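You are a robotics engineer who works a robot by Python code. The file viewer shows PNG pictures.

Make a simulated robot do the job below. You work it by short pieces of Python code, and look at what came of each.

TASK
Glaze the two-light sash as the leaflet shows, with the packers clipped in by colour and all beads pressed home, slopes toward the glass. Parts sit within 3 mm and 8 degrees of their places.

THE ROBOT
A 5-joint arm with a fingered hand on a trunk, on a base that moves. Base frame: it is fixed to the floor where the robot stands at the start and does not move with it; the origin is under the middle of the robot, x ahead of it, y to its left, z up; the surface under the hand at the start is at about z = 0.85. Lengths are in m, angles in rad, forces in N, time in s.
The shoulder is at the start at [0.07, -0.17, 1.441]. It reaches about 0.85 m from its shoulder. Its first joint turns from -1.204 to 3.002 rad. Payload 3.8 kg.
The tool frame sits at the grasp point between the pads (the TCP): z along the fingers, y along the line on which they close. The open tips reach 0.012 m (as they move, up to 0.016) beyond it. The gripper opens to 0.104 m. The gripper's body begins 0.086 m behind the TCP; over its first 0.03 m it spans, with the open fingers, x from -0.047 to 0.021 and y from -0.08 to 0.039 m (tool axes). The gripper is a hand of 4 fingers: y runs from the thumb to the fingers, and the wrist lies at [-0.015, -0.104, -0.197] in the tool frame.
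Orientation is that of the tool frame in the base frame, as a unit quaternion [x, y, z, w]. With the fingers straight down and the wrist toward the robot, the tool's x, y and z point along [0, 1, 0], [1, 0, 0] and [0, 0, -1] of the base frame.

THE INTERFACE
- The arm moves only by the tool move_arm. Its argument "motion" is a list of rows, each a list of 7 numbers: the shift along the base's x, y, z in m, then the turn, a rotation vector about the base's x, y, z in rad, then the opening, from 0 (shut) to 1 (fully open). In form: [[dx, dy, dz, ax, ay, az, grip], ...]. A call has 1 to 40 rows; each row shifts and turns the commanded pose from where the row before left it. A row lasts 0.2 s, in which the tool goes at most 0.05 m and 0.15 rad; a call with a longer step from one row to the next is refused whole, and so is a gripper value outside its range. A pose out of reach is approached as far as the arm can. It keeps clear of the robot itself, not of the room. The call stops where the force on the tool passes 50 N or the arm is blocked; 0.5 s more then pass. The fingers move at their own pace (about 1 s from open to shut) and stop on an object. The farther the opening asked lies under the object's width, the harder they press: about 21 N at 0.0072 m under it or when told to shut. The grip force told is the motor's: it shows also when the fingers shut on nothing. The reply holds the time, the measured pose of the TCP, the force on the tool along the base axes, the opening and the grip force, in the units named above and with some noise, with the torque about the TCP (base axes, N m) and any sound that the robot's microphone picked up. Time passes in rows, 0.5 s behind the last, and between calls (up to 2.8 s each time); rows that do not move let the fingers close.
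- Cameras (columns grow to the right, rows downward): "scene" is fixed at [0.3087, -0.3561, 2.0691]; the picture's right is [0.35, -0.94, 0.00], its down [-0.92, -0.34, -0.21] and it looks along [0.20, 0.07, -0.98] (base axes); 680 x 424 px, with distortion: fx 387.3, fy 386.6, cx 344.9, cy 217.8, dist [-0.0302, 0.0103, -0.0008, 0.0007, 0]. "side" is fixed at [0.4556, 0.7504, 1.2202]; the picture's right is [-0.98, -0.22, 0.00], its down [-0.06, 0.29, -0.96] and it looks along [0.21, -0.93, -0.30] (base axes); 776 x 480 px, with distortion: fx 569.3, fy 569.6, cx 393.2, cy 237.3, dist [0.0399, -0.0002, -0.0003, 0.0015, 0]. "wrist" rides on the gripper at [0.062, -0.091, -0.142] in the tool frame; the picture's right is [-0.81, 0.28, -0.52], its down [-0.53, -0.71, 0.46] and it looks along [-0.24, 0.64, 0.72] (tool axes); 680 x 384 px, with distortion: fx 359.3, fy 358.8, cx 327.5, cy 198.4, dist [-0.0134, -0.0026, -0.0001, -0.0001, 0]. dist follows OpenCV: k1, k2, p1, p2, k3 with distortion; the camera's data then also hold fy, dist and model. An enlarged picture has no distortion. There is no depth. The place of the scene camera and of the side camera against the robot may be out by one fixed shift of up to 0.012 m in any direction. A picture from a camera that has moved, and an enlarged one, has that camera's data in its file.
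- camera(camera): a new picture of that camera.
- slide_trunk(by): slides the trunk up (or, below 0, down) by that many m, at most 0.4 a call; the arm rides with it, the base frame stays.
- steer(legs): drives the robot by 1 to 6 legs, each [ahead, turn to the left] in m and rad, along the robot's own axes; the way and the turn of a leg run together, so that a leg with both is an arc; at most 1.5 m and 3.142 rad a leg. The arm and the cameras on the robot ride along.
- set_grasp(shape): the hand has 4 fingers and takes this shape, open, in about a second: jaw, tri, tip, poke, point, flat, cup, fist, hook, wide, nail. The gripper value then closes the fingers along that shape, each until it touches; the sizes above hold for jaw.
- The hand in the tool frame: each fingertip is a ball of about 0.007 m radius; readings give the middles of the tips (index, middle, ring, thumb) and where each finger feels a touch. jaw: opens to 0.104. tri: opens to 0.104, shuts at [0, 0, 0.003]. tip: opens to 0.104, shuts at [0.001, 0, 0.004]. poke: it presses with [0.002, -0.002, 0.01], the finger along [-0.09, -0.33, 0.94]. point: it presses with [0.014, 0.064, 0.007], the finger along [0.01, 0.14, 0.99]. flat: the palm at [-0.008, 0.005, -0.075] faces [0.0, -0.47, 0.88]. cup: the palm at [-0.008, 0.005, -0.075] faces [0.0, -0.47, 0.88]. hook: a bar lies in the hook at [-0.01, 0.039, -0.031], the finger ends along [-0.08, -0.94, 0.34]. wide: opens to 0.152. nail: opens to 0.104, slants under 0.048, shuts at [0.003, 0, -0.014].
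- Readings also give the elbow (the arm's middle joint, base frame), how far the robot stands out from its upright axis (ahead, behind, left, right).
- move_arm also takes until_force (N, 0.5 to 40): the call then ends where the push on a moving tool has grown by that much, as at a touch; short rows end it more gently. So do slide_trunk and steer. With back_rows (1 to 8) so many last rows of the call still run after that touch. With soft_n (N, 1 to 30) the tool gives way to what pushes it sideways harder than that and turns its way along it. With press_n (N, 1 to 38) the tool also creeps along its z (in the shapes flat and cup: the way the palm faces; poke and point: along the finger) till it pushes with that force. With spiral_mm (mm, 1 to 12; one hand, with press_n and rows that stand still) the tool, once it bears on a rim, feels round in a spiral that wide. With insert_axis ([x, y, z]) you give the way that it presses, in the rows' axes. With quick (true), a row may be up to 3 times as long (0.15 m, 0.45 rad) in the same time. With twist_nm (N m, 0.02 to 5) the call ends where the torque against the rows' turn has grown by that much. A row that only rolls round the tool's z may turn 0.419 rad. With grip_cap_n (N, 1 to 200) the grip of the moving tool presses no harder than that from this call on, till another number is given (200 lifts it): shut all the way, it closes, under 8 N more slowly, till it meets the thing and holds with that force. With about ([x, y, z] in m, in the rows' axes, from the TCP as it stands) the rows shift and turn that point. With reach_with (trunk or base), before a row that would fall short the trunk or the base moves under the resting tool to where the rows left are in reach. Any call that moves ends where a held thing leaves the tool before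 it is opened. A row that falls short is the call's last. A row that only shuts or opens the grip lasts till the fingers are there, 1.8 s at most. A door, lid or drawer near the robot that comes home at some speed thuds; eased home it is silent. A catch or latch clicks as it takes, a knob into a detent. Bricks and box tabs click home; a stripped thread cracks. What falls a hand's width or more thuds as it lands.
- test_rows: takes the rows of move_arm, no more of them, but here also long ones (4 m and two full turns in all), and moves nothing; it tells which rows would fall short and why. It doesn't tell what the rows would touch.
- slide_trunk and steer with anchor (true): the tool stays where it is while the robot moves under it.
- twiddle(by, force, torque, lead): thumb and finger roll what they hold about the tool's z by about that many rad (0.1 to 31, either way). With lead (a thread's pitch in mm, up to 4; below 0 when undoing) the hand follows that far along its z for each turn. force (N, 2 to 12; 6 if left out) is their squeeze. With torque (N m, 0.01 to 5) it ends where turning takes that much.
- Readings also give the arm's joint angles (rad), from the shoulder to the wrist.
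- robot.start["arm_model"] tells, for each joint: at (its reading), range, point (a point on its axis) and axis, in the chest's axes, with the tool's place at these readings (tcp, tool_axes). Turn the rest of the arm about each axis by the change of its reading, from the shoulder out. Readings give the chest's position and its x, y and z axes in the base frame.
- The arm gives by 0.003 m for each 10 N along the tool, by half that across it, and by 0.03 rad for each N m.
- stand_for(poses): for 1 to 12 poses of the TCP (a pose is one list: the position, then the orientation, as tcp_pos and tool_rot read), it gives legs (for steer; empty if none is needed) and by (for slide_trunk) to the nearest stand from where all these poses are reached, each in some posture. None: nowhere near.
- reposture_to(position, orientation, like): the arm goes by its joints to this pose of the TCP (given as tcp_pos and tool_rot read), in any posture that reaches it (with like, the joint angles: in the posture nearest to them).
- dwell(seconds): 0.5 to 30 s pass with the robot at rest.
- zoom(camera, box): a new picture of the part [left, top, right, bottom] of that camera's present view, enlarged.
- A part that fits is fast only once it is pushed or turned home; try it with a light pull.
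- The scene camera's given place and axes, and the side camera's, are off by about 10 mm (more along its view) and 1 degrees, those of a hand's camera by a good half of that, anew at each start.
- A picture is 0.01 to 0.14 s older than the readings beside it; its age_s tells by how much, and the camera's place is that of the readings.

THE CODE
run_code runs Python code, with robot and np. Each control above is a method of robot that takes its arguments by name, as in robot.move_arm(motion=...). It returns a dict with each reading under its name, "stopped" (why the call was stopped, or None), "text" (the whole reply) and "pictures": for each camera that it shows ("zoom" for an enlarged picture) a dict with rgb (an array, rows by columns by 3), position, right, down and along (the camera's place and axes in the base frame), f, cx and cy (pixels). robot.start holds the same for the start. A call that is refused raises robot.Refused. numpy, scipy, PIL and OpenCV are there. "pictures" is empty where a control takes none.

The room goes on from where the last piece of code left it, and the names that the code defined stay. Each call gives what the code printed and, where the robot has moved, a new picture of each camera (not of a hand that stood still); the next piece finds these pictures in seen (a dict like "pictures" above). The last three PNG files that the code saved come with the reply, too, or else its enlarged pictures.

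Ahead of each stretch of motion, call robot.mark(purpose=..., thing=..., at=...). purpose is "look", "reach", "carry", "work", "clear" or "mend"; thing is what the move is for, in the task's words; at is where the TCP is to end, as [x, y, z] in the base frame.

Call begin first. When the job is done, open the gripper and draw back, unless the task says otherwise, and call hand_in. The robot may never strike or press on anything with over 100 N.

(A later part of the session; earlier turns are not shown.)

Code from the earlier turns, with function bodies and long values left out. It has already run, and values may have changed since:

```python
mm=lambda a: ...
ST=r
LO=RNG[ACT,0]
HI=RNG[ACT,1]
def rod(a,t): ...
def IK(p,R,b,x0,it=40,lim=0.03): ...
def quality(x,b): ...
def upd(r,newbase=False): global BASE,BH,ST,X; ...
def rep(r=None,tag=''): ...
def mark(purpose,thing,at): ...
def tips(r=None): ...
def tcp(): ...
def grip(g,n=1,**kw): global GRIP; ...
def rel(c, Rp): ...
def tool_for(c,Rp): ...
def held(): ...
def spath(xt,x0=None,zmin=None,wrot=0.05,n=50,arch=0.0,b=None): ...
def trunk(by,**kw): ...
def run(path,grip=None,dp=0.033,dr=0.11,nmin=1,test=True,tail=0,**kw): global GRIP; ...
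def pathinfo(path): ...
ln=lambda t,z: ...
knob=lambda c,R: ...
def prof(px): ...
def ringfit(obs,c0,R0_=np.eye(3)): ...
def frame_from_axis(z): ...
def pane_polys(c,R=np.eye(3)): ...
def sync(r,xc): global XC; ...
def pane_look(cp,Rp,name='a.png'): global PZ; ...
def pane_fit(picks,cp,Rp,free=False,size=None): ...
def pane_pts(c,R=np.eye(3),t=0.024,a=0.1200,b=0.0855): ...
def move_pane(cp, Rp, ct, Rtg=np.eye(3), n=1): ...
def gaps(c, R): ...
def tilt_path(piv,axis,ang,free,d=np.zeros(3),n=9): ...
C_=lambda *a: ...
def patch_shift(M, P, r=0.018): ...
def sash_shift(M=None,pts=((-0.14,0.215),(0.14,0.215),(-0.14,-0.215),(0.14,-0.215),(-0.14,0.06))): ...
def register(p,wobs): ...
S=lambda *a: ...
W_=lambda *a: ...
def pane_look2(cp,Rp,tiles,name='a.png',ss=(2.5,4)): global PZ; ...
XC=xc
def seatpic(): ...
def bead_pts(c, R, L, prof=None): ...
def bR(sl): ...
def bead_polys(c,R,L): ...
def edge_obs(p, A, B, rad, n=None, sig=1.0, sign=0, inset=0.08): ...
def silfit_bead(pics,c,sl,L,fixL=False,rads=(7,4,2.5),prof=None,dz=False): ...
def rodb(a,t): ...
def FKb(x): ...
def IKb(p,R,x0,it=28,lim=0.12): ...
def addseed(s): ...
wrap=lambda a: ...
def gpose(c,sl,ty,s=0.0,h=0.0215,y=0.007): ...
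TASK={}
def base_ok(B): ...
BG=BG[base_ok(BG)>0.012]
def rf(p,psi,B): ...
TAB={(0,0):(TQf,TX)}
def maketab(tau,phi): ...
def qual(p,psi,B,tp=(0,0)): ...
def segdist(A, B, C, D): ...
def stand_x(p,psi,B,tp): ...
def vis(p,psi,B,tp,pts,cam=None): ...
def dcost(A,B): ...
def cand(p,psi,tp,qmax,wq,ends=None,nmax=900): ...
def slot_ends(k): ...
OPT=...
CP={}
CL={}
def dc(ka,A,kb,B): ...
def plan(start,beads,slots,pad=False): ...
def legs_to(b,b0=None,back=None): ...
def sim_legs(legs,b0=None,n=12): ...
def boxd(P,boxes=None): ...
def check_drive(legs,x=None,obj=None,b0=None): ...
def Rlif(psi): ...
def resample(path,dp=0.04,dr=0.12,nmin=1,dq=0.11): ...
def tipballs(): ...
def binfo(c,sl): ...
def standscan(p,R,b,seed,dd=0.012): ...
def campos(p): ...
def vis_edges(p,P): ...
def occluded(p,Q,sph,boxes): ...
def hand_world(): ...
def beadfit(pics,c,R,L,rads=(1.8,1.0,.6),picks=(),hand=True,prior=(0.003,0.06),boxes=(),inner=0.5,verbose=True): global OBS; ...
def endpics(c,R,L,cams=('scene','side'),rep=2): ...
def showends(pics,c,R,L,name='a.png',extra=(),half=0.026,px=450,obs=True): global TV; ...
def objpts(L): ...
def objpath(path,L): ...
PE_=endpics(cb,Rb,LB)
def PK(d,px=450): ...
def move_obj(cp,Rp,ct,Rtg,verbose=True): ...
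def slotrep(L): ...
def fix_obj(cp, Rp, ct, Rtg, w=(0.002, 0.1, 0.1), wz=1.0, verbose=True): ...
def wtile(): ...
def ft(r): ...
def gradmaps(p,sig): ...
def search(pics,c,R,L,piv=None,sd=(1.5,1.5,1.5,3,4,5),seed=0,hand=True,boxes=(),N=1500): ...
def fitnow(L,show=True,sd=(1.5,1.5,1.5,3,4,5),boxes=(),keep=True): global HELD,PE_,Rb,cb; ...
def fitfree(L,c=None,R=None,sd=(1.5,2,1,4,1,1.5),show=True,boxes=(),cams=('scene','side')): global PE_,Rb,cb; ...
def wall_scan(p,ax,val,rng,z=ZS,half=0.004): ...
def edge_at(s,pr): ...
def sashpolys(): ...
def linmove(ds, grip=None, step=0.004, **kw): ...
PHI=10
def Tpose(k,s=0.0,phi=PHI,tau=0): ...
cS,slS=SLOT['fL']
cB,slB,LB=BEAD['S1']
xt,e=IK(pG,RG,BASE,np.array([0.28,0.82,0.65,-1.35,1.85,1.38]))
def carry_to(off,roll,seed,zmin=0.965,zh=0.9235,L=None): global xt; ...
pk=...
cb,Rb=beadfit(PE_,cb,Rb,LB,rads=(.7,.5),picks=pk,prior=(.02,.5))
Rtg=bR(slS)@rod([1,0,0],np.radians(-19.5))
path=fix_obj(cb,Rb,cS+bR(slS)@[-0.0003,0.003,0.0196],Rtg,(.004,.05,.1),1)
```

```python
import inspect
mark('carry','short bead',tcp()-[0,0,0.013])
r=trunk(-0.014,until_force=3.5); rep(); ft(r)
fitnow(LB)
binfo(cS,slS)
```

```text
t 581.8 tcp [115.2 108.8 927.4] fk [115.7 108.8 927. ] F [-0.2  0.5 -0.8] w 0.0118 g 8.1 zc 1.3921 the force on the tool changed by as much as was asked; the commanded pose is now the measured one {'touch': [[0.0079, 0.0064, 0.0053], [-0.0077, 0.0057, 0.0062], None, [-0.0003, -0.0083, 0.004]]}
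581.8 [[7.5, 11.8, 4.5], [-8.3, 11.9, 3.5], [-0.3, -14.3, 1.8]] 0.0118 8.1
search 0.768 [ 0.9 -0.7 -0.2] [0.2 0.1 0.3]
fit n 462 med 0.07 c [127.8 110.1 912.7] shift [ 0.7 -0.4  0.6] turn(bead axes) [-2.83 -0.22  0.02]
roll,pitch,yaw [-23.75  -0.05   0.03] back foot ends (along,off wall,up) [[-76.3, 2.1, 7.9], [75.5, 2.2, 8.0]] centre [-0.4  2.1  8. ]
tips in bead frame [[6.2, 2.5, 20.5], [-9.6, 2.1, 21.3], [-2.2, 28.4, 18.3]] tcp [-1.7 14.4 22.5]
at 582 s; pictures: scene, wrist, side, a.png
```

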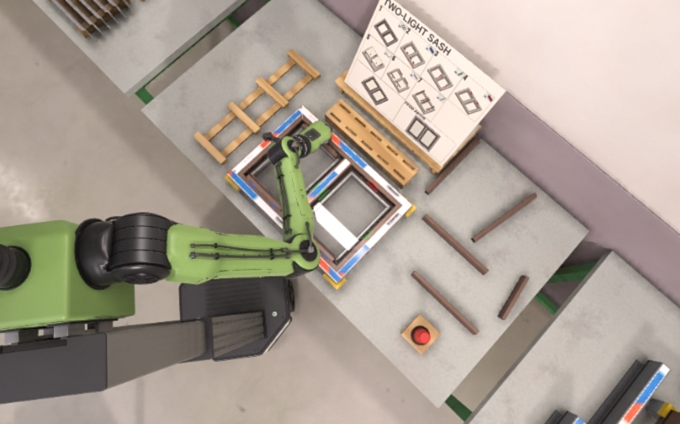

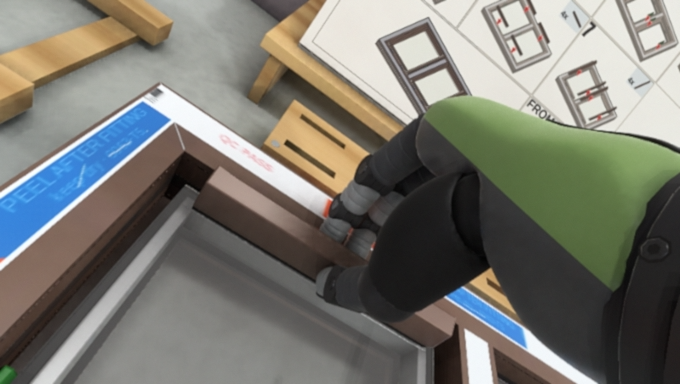

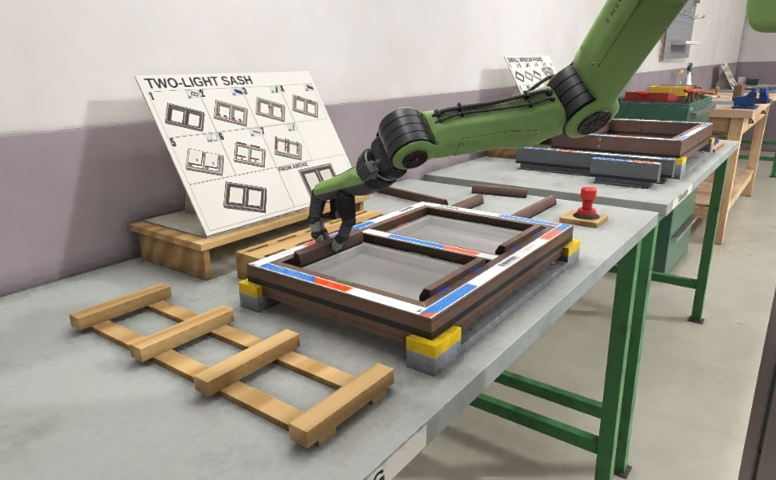

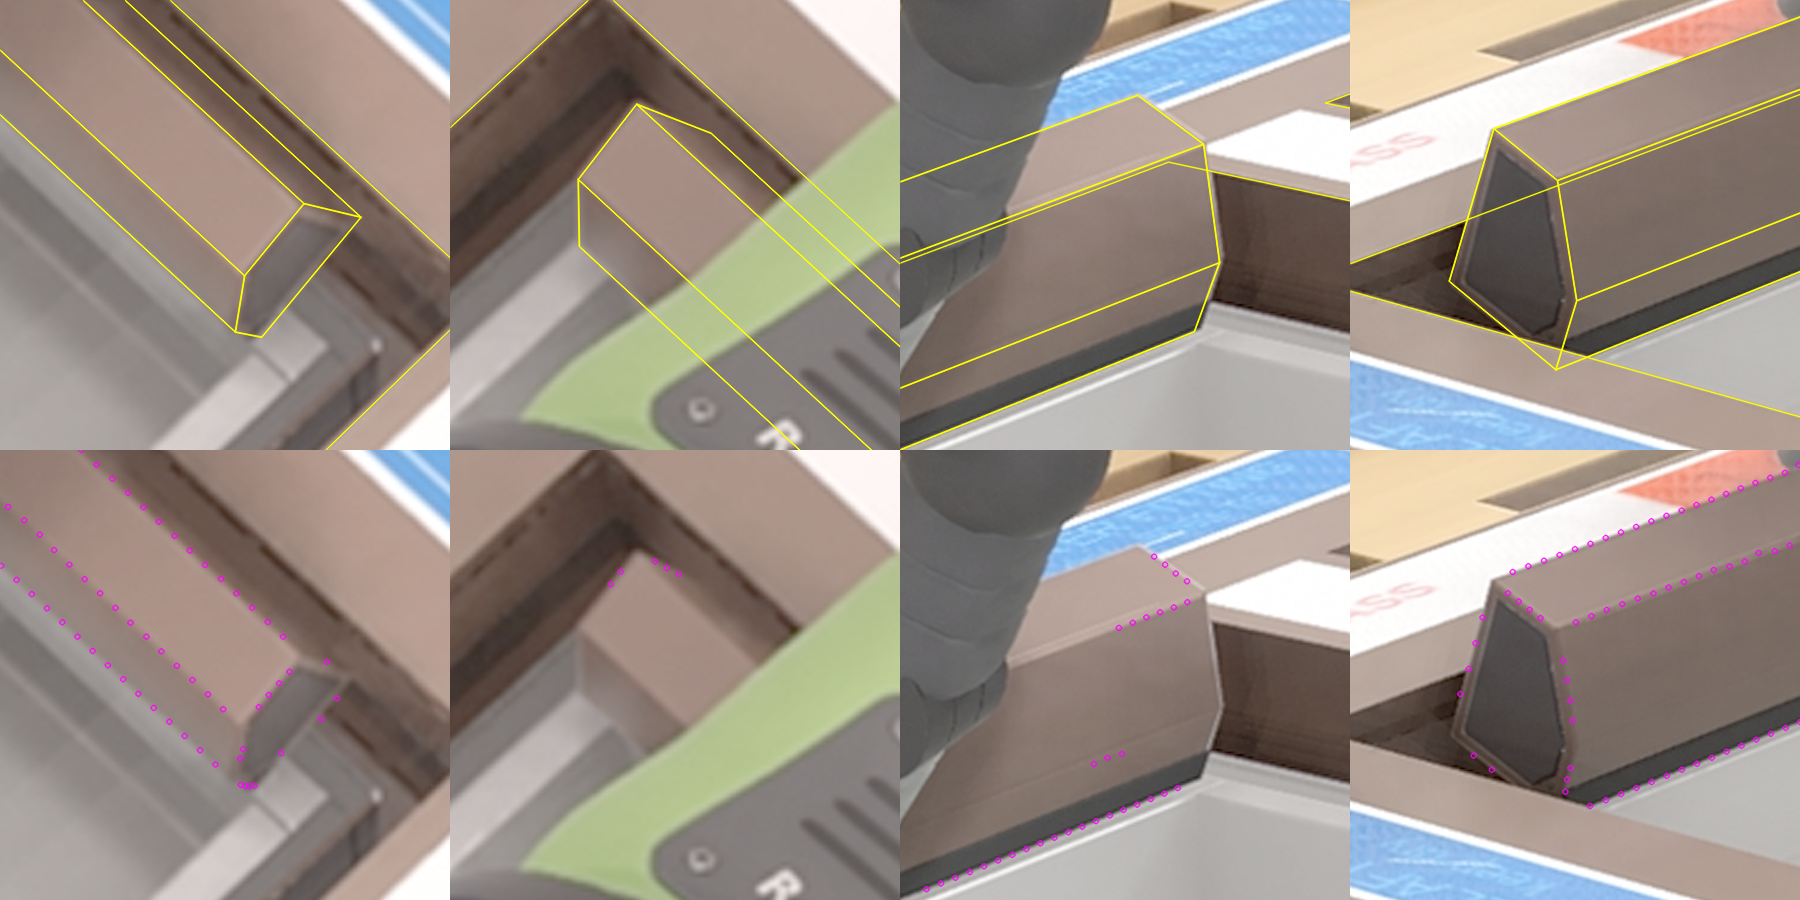

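```python
r=grip(0.32); rep(); ft(r)
fitfree(LB)
binfo(cS,slS)
```

```text
t 583.2 tcp [115.1 108.8 927.1] fk [115.6 108.7 926.8] F [ 0.2  0.1 -0.1] w 0.0348 g 0.1 zc 1.392  
583.2 [[8.9, 23.7, 3.5], [-8.1, 24.0, 2.6], [0.7, -24.0, 3.4]] 0.0348 0.1
search 0.81 [-0.4  5.6  0.9] [-0.6 -0.2  0.4]
fit n 452 med 0.06 c [122.1 110.1 905.6] shift [-0.2  0.  -0. ] turn(bead axes) [ 0.05  0.17 -0.19]
roll,pitch,yaw [-0.56 -0.04  0.16] back foot ends (along,off wall,up) [[-76.2, 7.6, 0.8], [75.5, 8.0, 0.9]] centre [-0.4  7.8  0.9]
tips in bead frame [[7.8, -8.9, 23.3], [-9.2, -9.5, 24.1], [-1.5, 37.8, 14.7]] tcp [-1.7 14.5 22.3]
at 583 s; pictures: scene, wrist, side, a.png
```

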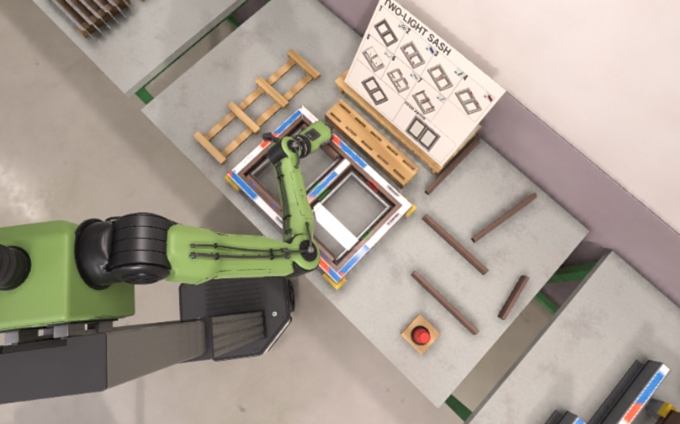

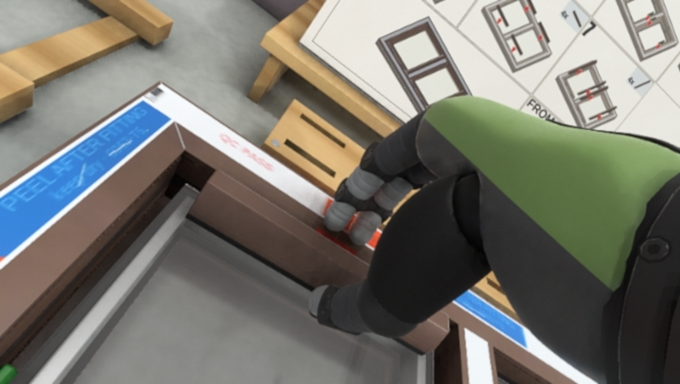

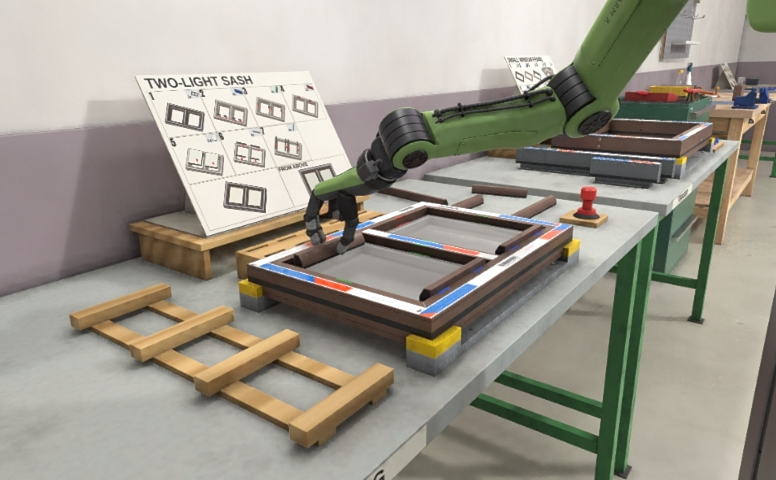

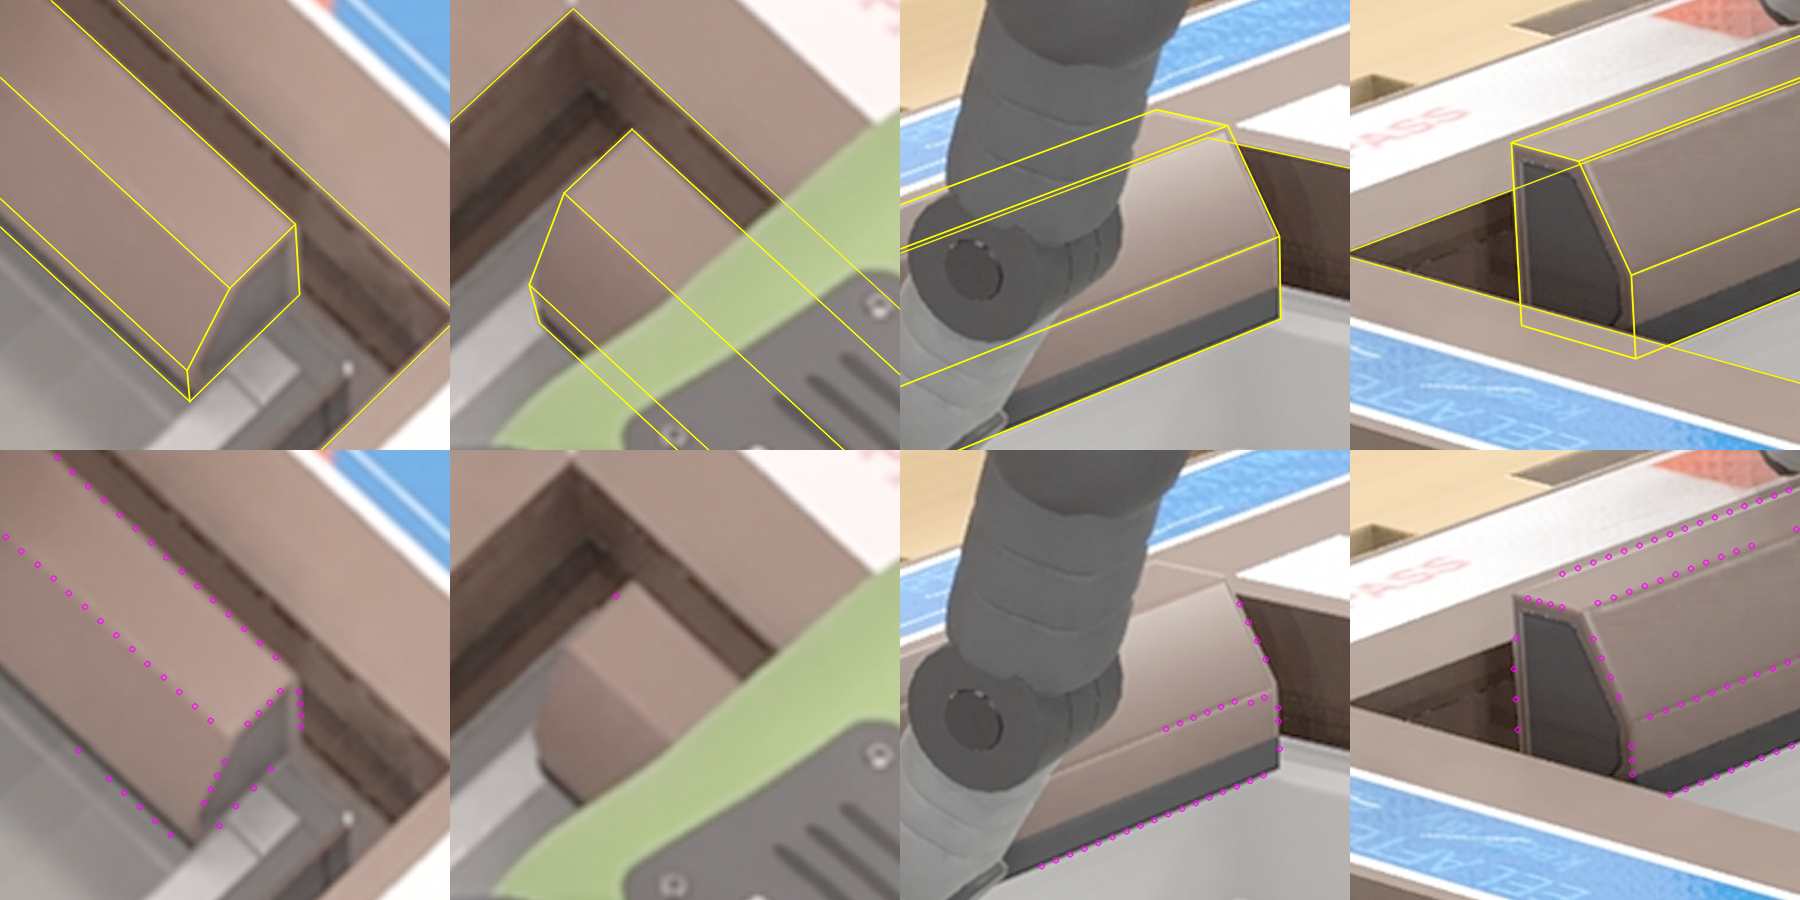

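```python
d=bR(slS)@np.array([0,-0.0138,0]); mark('work','short bead',tcp()+d)
r=linmove([d],step=0.004); rep(); ft(r)
fitfree(LB)
binfo(cS,slS)
```

```text
lean change [-0.6 -0.2  0.2]
   band -5.0..5.0 mm
 t 584.5 tcp [128.9 109.1 926. ] fk [129.7 109.5 925.9] F [-0.3  0.4  1. ] w 0.0349 g 0.0 zc 1.3918  {'touch': [None, None, None, [-0.0007, -0.0185, 0.0081]]}
584.5 [[8.9, 23.7, 3.5], [-8.1, 24.0, 2.6], [0.7, -24.0, 3.4]] 0.0349 0.0
search 0.807 [ 0.3 -1.6  0.6] [ 0.4 -0.3 -0.2]
fit n 498 med 0.1 c [129.7 110.5 905.5] shift [ 0.2 -0.3  0.2] turn(bead axes) [-0.57  0.27  0.15]
roll,pitch,yaw [-0.19 -0.05 -0.04] back foot ends (along,off wall,up) [[-75.8, 0.3, 0.7], [75.9, 0.2, 0.8]] centre [0.1 0.2 0.8]
tips in bead frame [[8.1, -22.7, 22.3], [-8.9, -23.2, 23.2], [-1.1, 24.0, 13.5]] tcp [-1.2  0.6 21.3]
at 585 s; pictures: scene, wrist, side, a.png
```

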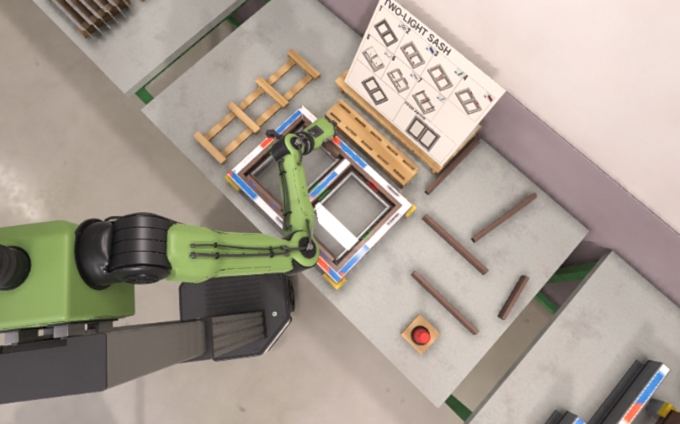

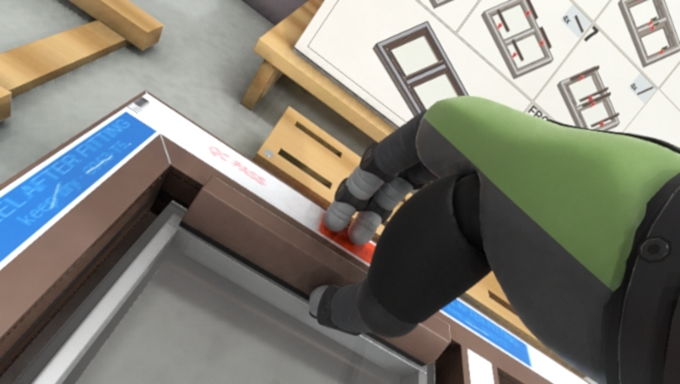

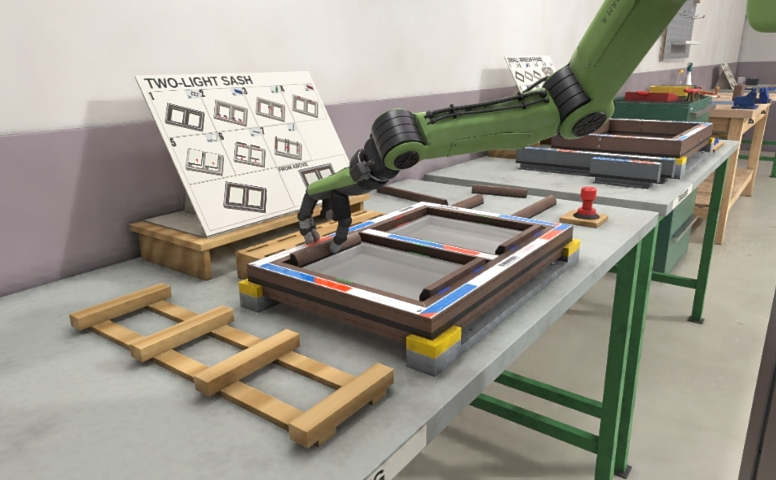

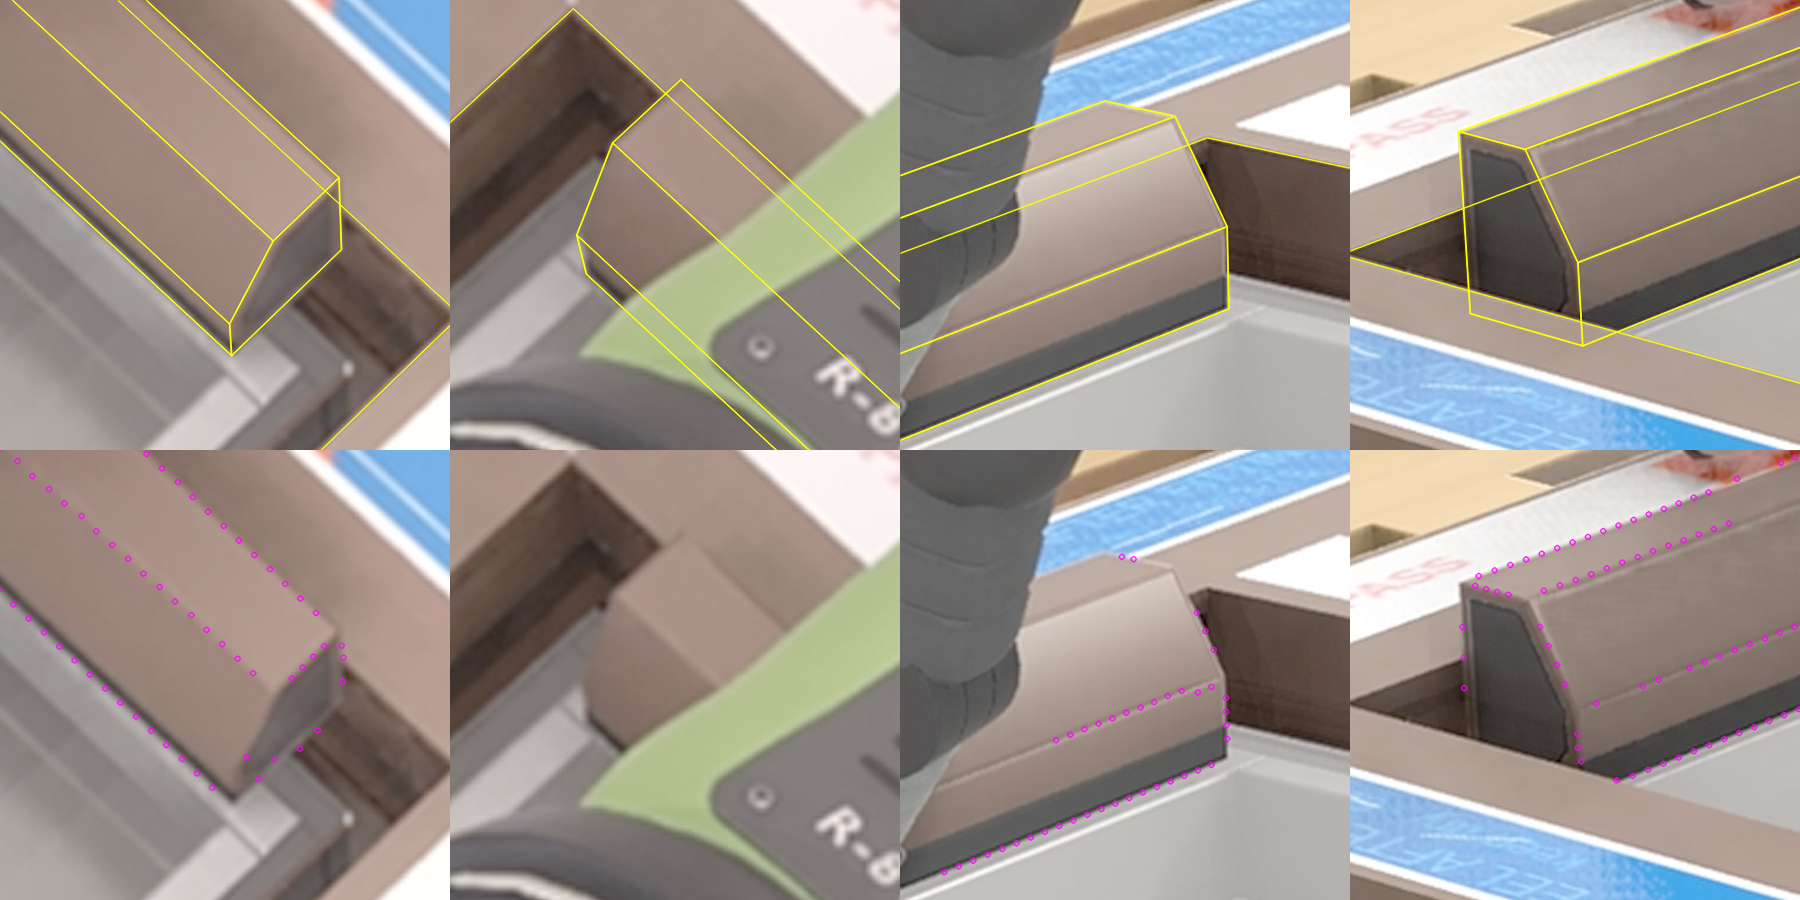

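```python
mark('work','short bead',tcp()+[0,0,0.010])
trunk(0.0165); r=grip(0,grip_cap_n=200); ft(r); binfo(cS,slS)
r=trunk(-0.011,until_force=14); rep(); ft(r); binfo(cS,slS)
```

```text
587.5 [[9.9, 2.1, 4.5], [-7.7, 2.2, 3.2], [-0.3, -4.0, 1.7]] 0.0 21.0
tips in bead frame [[8.0, -1.6, 35.0], [-9.6, -1.8, 36.1], [-2.4, 4.7, 36.5]] tcp [-1.7  0.4 38.8]
   >> heard: snap
 t 589.2 tcp [130.1 111.  936.1] fk [130.3 111.7 936.6] F [1.2 0.8 1.1] w 0.0 g 19.5 zc 1.3996 the force on the tool changed by as much as was asked; the commanded pose is now the measured one {'heard': 'snap'}
589.2 [[9.6, -1.8, 2.8], [-9.8, 1.6, 2.3], [0.5, 0.8, 0.3]] 0.0 19.5
tips in bead frame [[10.1, 1.2, 28.4], [-9.2, -2.5, 29.3], [1.1, -1.0, 31.3]] tcp [ 0.9 -0.3 31.6]
at 589 s; pictures: scene, wrist, side
```

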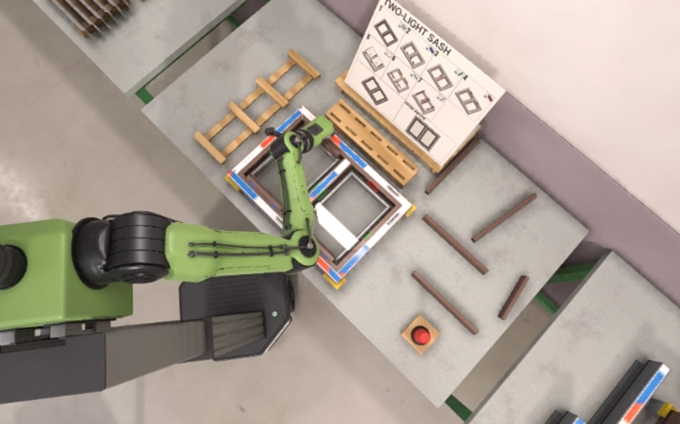

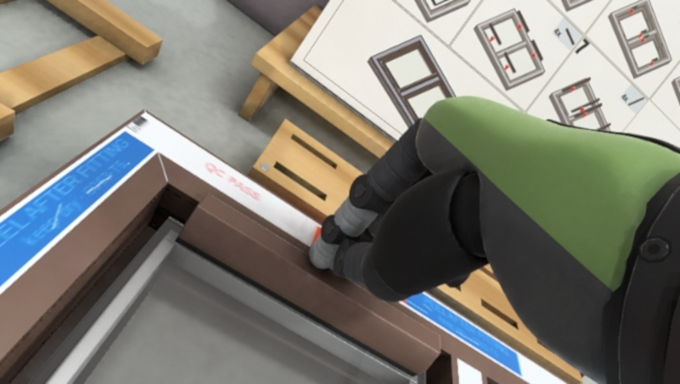

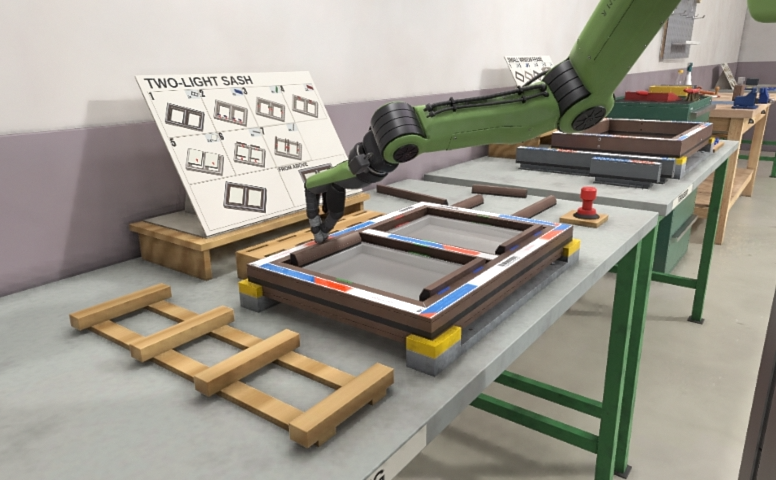

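```python
fitfree(LB,show=False)
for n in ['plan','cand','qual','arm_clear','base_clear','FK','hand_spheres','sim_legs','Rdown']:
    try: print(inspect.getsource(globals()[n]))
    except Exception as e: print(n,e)
print(TASK.keys()); print({k:np.shape(v) for k,v in TAB.items()} if isinstance(TAB,dict) else type(TAB)); print(LO,HI,PHI)
```

```text
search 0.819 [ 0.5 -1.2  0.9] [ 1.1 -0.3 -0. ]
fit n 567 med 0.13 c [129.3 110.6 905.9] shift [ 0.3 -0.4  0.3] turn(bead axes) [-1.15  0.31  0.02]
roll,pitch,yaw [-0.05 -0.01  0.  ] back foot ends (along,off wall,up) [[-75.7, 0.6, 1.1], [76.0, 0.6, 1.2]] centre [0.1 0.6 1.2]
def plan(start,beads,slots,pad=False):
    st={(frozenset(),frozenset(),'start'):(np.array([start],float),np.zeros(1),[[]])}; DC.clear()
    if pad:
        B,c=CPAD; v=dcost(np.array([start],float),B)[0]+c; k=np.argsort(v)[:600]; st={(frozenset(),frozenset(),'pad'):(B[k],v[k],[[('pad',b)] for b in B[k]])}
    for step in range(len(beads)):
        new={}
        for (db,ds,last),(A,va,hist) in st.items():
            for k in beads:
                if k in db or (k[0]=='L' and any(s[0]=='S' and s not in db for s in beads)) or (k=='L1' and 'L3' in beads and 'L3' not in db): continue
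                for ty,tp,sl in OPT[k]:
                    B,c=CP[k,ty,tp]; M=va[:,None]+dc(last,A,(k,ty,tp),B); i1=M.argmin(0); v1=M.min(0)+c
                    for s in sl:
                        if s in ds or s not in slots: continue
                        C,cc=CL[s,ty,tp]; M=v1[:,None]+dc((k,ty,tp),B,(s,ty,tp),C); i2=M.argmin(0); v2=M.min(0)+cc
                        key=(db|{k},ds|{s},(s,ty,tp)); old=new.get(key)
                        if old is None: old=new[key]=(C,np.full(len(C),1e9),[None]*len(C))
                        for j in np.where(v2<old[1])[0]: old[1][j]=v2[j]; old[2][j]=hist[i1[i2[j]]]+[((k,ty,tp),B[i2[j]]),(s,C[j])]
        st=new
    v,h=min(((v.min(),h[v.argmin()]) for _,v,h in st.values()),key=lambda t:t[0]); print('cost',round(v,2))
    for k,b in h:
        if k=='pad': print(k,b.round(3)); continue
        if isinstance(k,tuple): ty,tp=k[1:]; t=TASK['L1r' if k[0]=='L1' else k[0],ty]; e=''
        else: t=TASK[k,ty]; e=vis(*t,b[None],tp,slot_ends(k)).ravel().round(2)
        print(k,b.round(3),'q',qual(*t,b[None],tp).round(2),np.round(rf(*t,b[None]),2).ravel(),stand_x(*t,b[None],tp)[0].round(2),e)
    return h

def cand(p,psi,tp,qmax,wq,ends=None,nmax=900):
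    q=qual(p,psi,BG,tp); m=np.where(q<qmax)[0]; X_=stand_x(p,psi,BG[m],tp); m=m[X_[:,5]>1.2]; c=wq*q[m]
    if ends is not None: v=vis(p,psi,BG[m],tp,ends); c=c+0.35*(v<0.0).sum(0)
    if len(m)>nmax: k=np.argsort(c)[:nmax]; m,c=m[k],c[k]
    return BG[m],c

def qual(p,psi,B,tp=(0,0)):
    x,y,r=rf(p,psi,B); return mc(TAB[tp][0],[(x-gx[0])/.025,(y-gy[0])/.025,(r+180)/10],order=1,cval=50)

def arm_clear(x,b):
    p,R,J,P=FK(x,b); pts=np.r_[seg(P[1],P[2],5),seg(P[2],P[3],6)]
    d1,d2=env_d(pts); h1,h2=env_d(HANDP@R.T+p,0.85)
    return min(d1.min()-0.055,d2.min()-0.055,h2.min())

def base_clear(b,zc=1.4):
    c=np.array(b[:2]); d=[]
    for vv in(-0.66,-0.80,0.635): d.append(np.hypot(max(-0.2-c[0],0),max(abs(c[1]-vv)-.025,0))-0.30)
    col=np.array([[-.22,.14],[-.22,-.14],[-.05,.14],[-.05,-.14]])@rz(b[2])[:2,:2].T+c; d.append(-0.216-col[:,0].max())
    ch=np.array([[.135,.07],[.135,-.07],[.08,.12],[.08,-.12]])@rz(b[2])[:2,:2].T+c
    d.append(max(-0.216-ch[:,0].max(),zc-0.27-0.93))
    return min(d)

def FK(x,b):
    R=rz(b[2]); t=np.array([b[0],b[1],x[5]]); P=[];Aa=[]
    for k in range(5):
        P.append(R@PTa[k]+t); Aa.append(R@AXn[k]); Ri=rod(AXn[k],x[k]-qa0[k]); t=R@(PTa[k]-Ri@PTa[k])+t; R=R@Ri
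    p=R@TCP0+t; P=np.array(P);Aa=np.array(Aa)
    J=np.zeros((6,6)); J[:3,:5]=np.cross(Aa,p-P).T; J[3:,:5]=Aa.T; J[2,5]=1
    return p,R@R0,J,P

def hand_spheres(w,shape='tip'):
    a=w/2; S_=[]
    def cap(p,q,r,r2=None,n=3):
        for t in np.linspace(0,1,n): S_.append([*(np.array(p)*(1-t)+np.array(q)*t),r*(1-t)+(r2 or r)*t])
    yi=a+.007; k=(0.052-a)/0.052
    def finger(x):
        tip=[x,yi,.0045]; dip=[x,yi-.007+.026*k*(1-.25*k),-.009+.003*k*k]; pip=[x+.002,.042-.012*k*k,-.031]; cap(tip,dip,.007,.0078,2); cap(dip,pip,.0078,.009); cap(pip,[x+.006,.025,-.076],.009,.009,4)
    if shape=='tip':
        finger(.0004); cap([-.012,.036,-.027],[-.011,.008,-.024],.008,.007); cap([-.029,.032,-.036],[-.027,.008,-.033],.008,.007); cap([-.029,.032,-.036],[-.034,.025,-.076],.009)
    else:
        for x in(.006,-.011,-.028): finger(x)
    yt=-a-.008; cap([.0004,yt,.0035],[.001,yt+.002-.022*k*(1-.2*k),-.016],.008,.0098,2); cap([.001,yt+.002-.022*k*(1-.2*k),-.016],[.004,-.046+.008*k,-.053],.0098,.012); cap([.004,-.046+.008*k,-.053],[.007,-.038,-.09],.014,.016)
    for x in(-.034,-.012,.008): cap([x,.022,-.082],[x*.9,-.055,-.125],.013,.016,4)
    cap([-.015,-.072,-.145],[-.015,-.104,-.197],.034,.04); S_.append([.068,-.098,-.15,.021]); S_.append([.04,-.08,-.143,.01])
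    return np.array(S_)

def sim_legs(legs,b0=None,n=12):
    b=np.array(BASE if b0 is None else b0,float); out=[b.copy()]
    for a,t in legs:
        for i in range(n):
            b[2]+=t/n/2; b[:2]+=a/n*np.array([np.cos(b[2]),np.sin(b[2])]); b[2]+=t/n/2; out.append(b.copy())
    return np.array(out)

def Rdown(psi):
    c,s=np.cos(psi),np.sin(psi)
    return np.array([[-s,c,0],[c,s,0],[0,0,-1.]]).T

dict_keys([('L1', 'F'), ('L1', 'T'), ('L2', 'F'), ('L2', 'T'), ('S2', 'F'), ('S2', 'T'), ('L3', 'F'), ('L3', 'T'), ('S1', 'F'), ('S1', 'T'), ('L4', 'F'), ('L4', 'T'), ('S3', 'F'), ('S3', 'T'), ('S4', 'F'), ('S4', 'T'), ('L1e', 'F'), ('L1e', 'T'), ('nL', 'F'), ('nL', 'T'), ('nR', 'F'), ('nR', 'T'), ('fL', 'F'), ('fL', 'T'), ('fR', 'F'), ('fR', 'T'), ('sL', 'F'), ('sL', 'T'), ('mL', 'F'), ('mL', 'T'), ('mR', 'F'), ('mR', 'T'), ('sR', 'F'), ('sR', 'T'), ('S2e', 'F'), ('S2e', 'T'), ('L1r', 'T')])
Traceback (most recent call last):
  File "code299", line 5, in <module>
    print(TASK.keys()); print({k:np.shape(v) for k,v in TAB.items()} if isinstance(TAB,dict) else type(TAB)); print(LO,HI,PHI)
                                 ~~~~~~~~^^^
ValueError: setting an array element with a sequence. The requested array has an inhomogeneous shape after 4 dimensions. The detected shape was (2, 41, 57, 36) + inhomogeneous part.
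at 589 s; pictures: 2456_zoom.png, 2457_zoom.png, 2458_zoom.png
```

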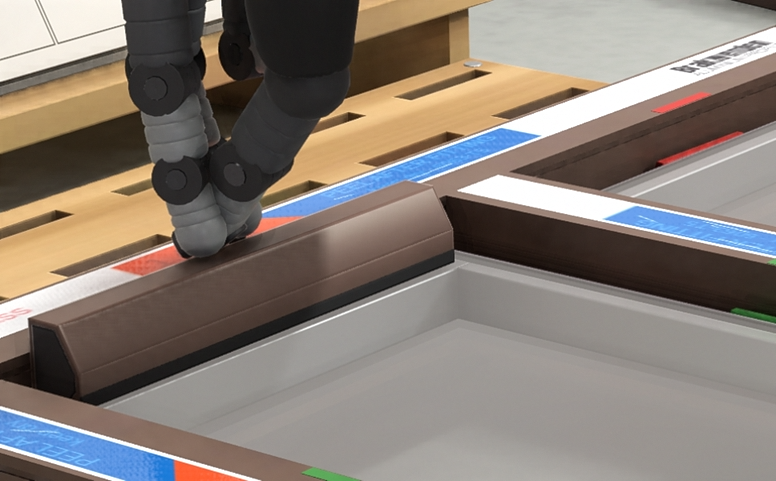

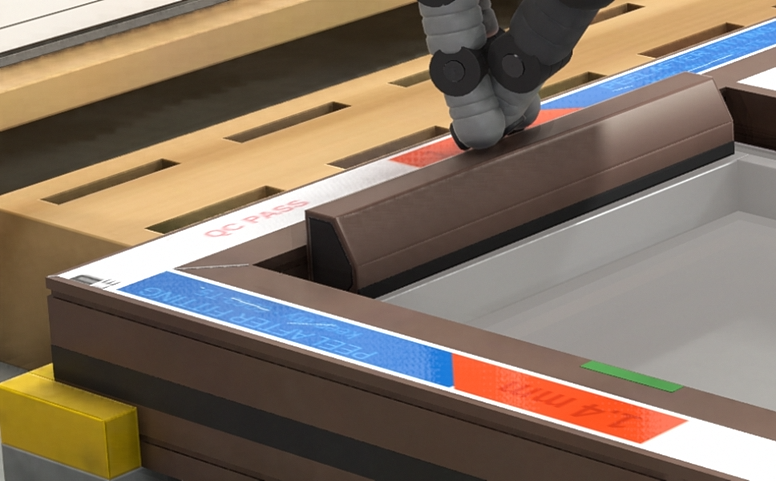

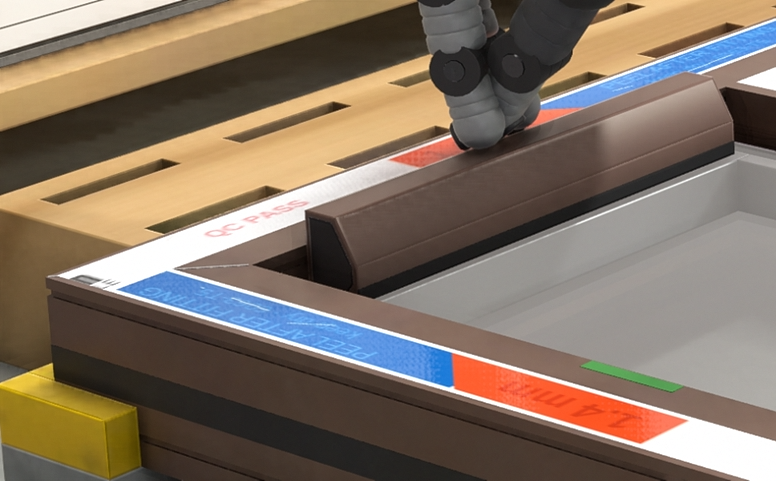

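```python
print(TAB.keys(),LO,HI,PHI); print({k:v for k,v in OPT.items()}); print(list(CP.keys())); print(list(CL.keys())); print(BG.shape,BG.min(0),BG.max(0))
print({k:(np.round(v[0],3),round(v[1])) for k,v in TASK.items() if k[0] in('L1','L1e','L1r','L2','L3','L4','S3')})
```

```text
dict_keys([(0, 0), (-12, 0), (12, 0), (0, 12), (0, -10), (-12, 12), (12, 12), (-12, -10), (12, -10)]) [-1.1519 -0.4014  0.0349 -2.0071 -3.002 ] [2.9671 2.5656 2.5133 2.0071 3.002 ] 10
{'S4': [('F', (0, 0), ('nL', 'nR'))], 'S2': [('F', (-12, 0), ('nL', 'nR'))], 'S1': [('T', (0, 12), ('fL', 'fR'))], 'S3': [('T', (0, 12), ('fL', 'fR'))], 'L1': [('T', (0, 12), ('sL', 'mL', 'mR', 'sR'))], 'L2': [('T', (0, 12), ('sL', 'mL', 'mR', 'sR'))], 'L3': [('T', (0, 12), ('sL', 'mL', 'mR', 'sR'))], 'L4': [('T', (0, 12), ('sL', 'mL', 'mR', 'sR'))]}
[('S4', 'F', (0, 0)), ('S2', 'F', (-12, 0)), ('S1', 'T', (0, 12)), ('S3', 'T', (0, 12)), ('L1', 'T', (0, 12)), ('L2', 'T', (0, 12)), ('L3', 'T', (0, 12)), ('L4', 'T', (0, 12))]
[('nL', 'F', (0, 0)), ('nR', 'F', (0, 0)), ('nL', 'F', (-12, 0)), ('nR', 'F', (-12, 0)), ('fL', 'T', (0, 12)), ('fR', 'T', (0, 12)), ('sL', 'T', (0, 12)), ('mL', 'T', (0, 12)), ('mR', 'T', (0, 12)), ('sR', 'T', (0, 12))]
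(49866, 3) [  -0.7   -1.  -180. ] [ -0.2   0.6 175. ]
{('L1', 'F'): (array([ 0.373, -0.24 ,  0.871]), -90), ('L1', 'T'): (array([ 0.373, -0.24 ,  0.871]), 90), ('L2', 'F'): (array([ 0.357, -0.474,  0.872]), -101), ('L2', 'T'): (array([ 0.357, -0.474,  0.872]), 79), ('L3', 'F'): (array([ 0.183, -0.414,  0.872]), -180), ('L3', 'T'): (array([ 0.183, -0.414,  0.872]), 0), ('L4', 'F'): (array([ 0.025, -0.509,  0.872]), 180), ('L4', 'T'): (array([ 0.025, -0.509,  0.872]), 0), ('S3', 'F'): (array([ 0.183, -0.653,  0.871]), 100), ('S3', 'T'): (array([ 0.183, -0.653,  0.871]), -80), ('L1e', 'F'): (array([ 0.268, -0.24 ,  0.871]), -90), ('L1e', 'T'): (array([ 0.268, -0.24 ,  0.871]), 90), ('L1r', 'T'): (array([ 0.3  , -0.29 ,  0.872]), 90)}
at 589 s; pictures: none, as the robot has not moved
```

```python
for k in ['S3','fR','L1e','L1r','L2','L3','L4','sL','mL','mR','sR']:
    for ty in 'TF':
        if (k,ty) not in TASK: 
            p,psi=TASK[k,'T']; TASK[k,ty]=(p,wrap(psi+180))
        o=[]
        for tp in [(0,0),(-12,0),(12,0),(0,12),(0,-10)]:
            q=qual(*TASK[k,ty],BG,tp); m=np.where(q<12)[0]
            if len(m): X_=stand_x(*TASK[k,ty],BG[m],tp); m=m[X_[:,5]>1.2]
            o.append((tp,len(m),round(float(q[m].min()),1) if len(m) else None))
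        print(k,ty,o)
```

```text
S3 T [((0, 0), 238, 2.2), ((-12, 0), 152, 2.3), ((12, 0), 366, 1.8), ((0, 12), 481, 1.3), ((0, -10), 86, 3.2)]
S3 F [((0, 0), 153, 1.9), ((-12, 0), 508, 1.5), ((12, 0), 11, 2.8), ((0, 12), 103, 1.9), ((0, -10), 0, None)]
fR T [((0, 0), 998, 0.8), ((-12, 0), 644, 0.8), ((12, 0), 1726, 0.8), ((0, 12), 1916, 0.7), ((0, -10), 63, 3.9)]
fR F [((0, 0), 0, None), ((-12, 0), 14, 2.0), ((12, 0), 0, None), ((0, 12), 0, None), ((0, -10), 0, None)]
L1e T [((0, 0), 527, 1.2), ((-12, 0), 1004, 1.1), ((12, 0), 169, 1.4), ((0, 12), 508, 1.3), ((0, -10), 64, 1.3)]
L1e F [((0, 0), 115, 2.3), ((-12, 0), 60, 2.7), ((12, 0), 219, 2.1), ((0, 12), 153, 1.6), ((0, -10), 62, 3.4)]
L1r T [((0, 0), 305, 1.3), ((-12, 0), 660, 1.2), ((12, 0), 63, 1.6), ((0, 12), 231, 1.4), ((0, -10), 30, 1.4)]
L1r F [((0, 0), 113, 2.3), ((-12, 0), 56, 2.8), ((12, 0), 220, 2.1), ((0, 12), 151, 1.8), ((0, -10), 62, 3.1)]
L2 T [((0, 0), 62, 1.8), ((-12, 0), 188, 1.5), ((12, 0), 1, 3.2), ((0, 12), 27, 2.0), ((0, -10), 1, 1.7)]
L2 F [((0, 0), 39, 3.3), ((-12, 0), 11, 4.1), ((12, 0), 100, 2.3), ((0, 12), 33, 2.5), ((0, -10), 29, 4.2)]
L3 T [((0, 0), 905, 0.7), ((-12, 0), 723, 0.8), ((12, 0), 1368, 0.8), ((0, 12), 1473, 0.9), ((0, -10), 14, 1.3)]
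L3 F [((0, 0), 0, None), ((-12, 0), 0, None), ((12, 0), 0, None), ((0, 12), 0, None), ((0, -10), 0, None)]
L4 T [((0, 0), 1644, 0.9), ((-12, 0), 1357, 1.0), ((12, 0), 2008, 1.0), ((0, 12), 1886, 1.0), ((0, -10), 95, 1.3)]
L4 F [((0, 0), 1, 10.2), ((-12, 0), 0, None), ((12, 0), 0, None), ((0, 12), 0, None), ((0, -10), 0, None)]
sL T [((0, 0), 2438, 1.0), ((-12, 0), 2535, 0.7), ((12, 0), 1912, 1.0), ((0, 12), 2494, 0.9), ((0, -10), 500, 1.0)]
sL F [((0, 0), 46, 2.3), ((-12, 0), 29, 3.0), ((12, 0), 85, 2.1), ((0, 12), 54, 2.0), ((0, -10), 32, 3.7)]
mL T [((0, 0), 102, 2.3), ((-12, 0), 62, 2.6), ((12, 0), 196, 2.0), ((0, 12), 154, 1.7), ((0, -10), 57, 3.2)]
mL F [((0, 0), 2393, 1.0), ((-12, 0), 2679, 0.8), ((12, 0), 1849, 1.0), ((0, 12), 2517, 0.9), ((0, -10), 536, 1.0)]
mR T [((0, 0), 2354, 1.0), ((-12, 0), 2678, 0.9), ((12, 0), 1784, 1.0), ((0, 12), 2492, 0.9), ((0, -10), 519, 1.1)]
mR F [((0, 0), 116, 2.3), ((-12, 0), 69, 2.7), ((12, 0), 221, 1.9), ((0, 12), 180, 1.6), ((0, -10), 66, 3.2)]
sR T [((0, 0), 220, 2.0), ((-12, 0), 113, 2.2), ((12, 0), 402, 1.6), ((0, 12), 332, 1.3), ((0, -10), 107, 3.2)]
sR F [((0, 0), 2139, 1.0), ((-12, 0), 2588, 1.0), ((12, 0), 1543, 1.0), ((0, 12), 2356, 0.9), ((0, -10), 487, 1.1)]
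at 589 s; pictures: none, as the robot has not moved
```

```python
import time; t0=time.time()
Z=(0,0); OPT2={'S3':[('T',Z,('fR',))],'L3':[('T',Z,('sL','mL','mR','sR'))],'L4':[('T',Z,('sL','mL','mR','sR'))],'L2':[('T',Z,('sL','mL','mR','sR')),('F',Z,('mL','sR'))],'L1':[('T',Z,('sL','mL','mR','sR')),('F',Z,('mL','sR'))]}
OPT=OPT2; CP={};CL={}
for k in OPT:
    for ty,tp,sl in OPT[k]:
        CP[k,ty,tp]=cand(*TASK['L1r' if k=='L1' else k,ty],tp,6,0.12,nmax=500)
        for s in sl:
            if (s,ty,tp) not in CL: CL[s,ty,tp]=cand(*TASK[s,ty],tp,5,0.35,slot_ends(s),nmax=500)
print({k[:2]:(len(v[0]),round(float(v[1].min()),2)) for k,v in {**CP,**CL}.items()})
h=plan([BASE[0],BASE[1],np.degrees(BASE[2])],['S3','L1','L2','L3','L4'],['fR','sL','mL','mR','sR']); print(time.time()-t0)
```

```text
{('S3', 'T'): (160, 0.27), ('L3', 'T'): (500, 0.09), ('L4', 'T'): (500, 0.11), ('L2', 'T'): (59, 0.21), ('L2', 'F'): (23, 0.4), ('L1', 'T'): (287, 0.16), ('L1', 'F'): (66, 0.28), ('fR', 'T'): (500, 0.3), ('sL', 'T'): (500, 0.41), ('mL', 'T'): (53, 0.8), ('mR', 'T'): (500, 0.35), ('sR', 'T'): (125, 0.69), ('mL', 'F'): (500, 0.37), ('sR', 'F'): (500, 0.34)}
cost 7.97
('S3', 'T', (0, 0)) [-0.35 -0.05  5.  ] q [2.77] [  0.48  -0.65 -85.38] [ 0.54  0.72  0.73 -1.16  1.22  1.33] 
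fR [-0.35 -0.05 40.  ] q [2.33] [  0.32  -0.35 -40.  ] [-0.52  0.69  2.2  -1.28  1.17  1.39] [0.03 0.01]
('L2', 'F', (0, 0)) [-0.275  0.    25.   ] q [3.72] [   0.37   -0.7  -125.96] [ 0.63  0.83  0.56 -1.46  1.67  1.3 ] 
mL [-0.5 -0.1 60. ] q [1.23] [ 0.36 -0.37 30.  ] [-0.96  1.67  1.91 -0.04  1.24  1.36] [0.02 0.02]
('L3', 'T', (0, 0)) [-0.5 -0.1 50. ] q [1.44] [  0.2   -0.73 -49.95] [-1.    1.35  1.09 -0.01  2.08  1.35] 
mR [-0.5 -0.1 55. ] q [1.22] [ 0.35 -0.36 35.  ] [-0.98  1.73  1.86  0.12  1.15  1.36] [0.02 0.02]
('L1', 'F', (0, 0)) [-0.425  0.    40.   ] q [3.44] [   0.37   -0.69 -130.  ] [ 0.63  0.83  0.56 -1.46  1.67  1.3 ] 
sR [-0.55 -0.1  35.  ] q [1.38] [ 0.4  -0.39 55.  ] [-0.96  1.96  1.62  0.55  1.09  1.3 ] [0.05 0.03]
('L4', 'T', (0, 0)) [-0.55 -0.1  35.  ] q [1.41] [  0.24  -0.67 -35.21] [-0.92  1.29  1.2  -0.05  1.85  1.37] 
sL [-0.55 -0.1  75.  ] q [1.29] [ 0.43 -0.45 15.  ] [-0.9   1.82  1.67  0.12  1.55  1.32] [0.   0.02]
7.983070611953735
at 589 s; pictures: none, as the robot has not moved
```

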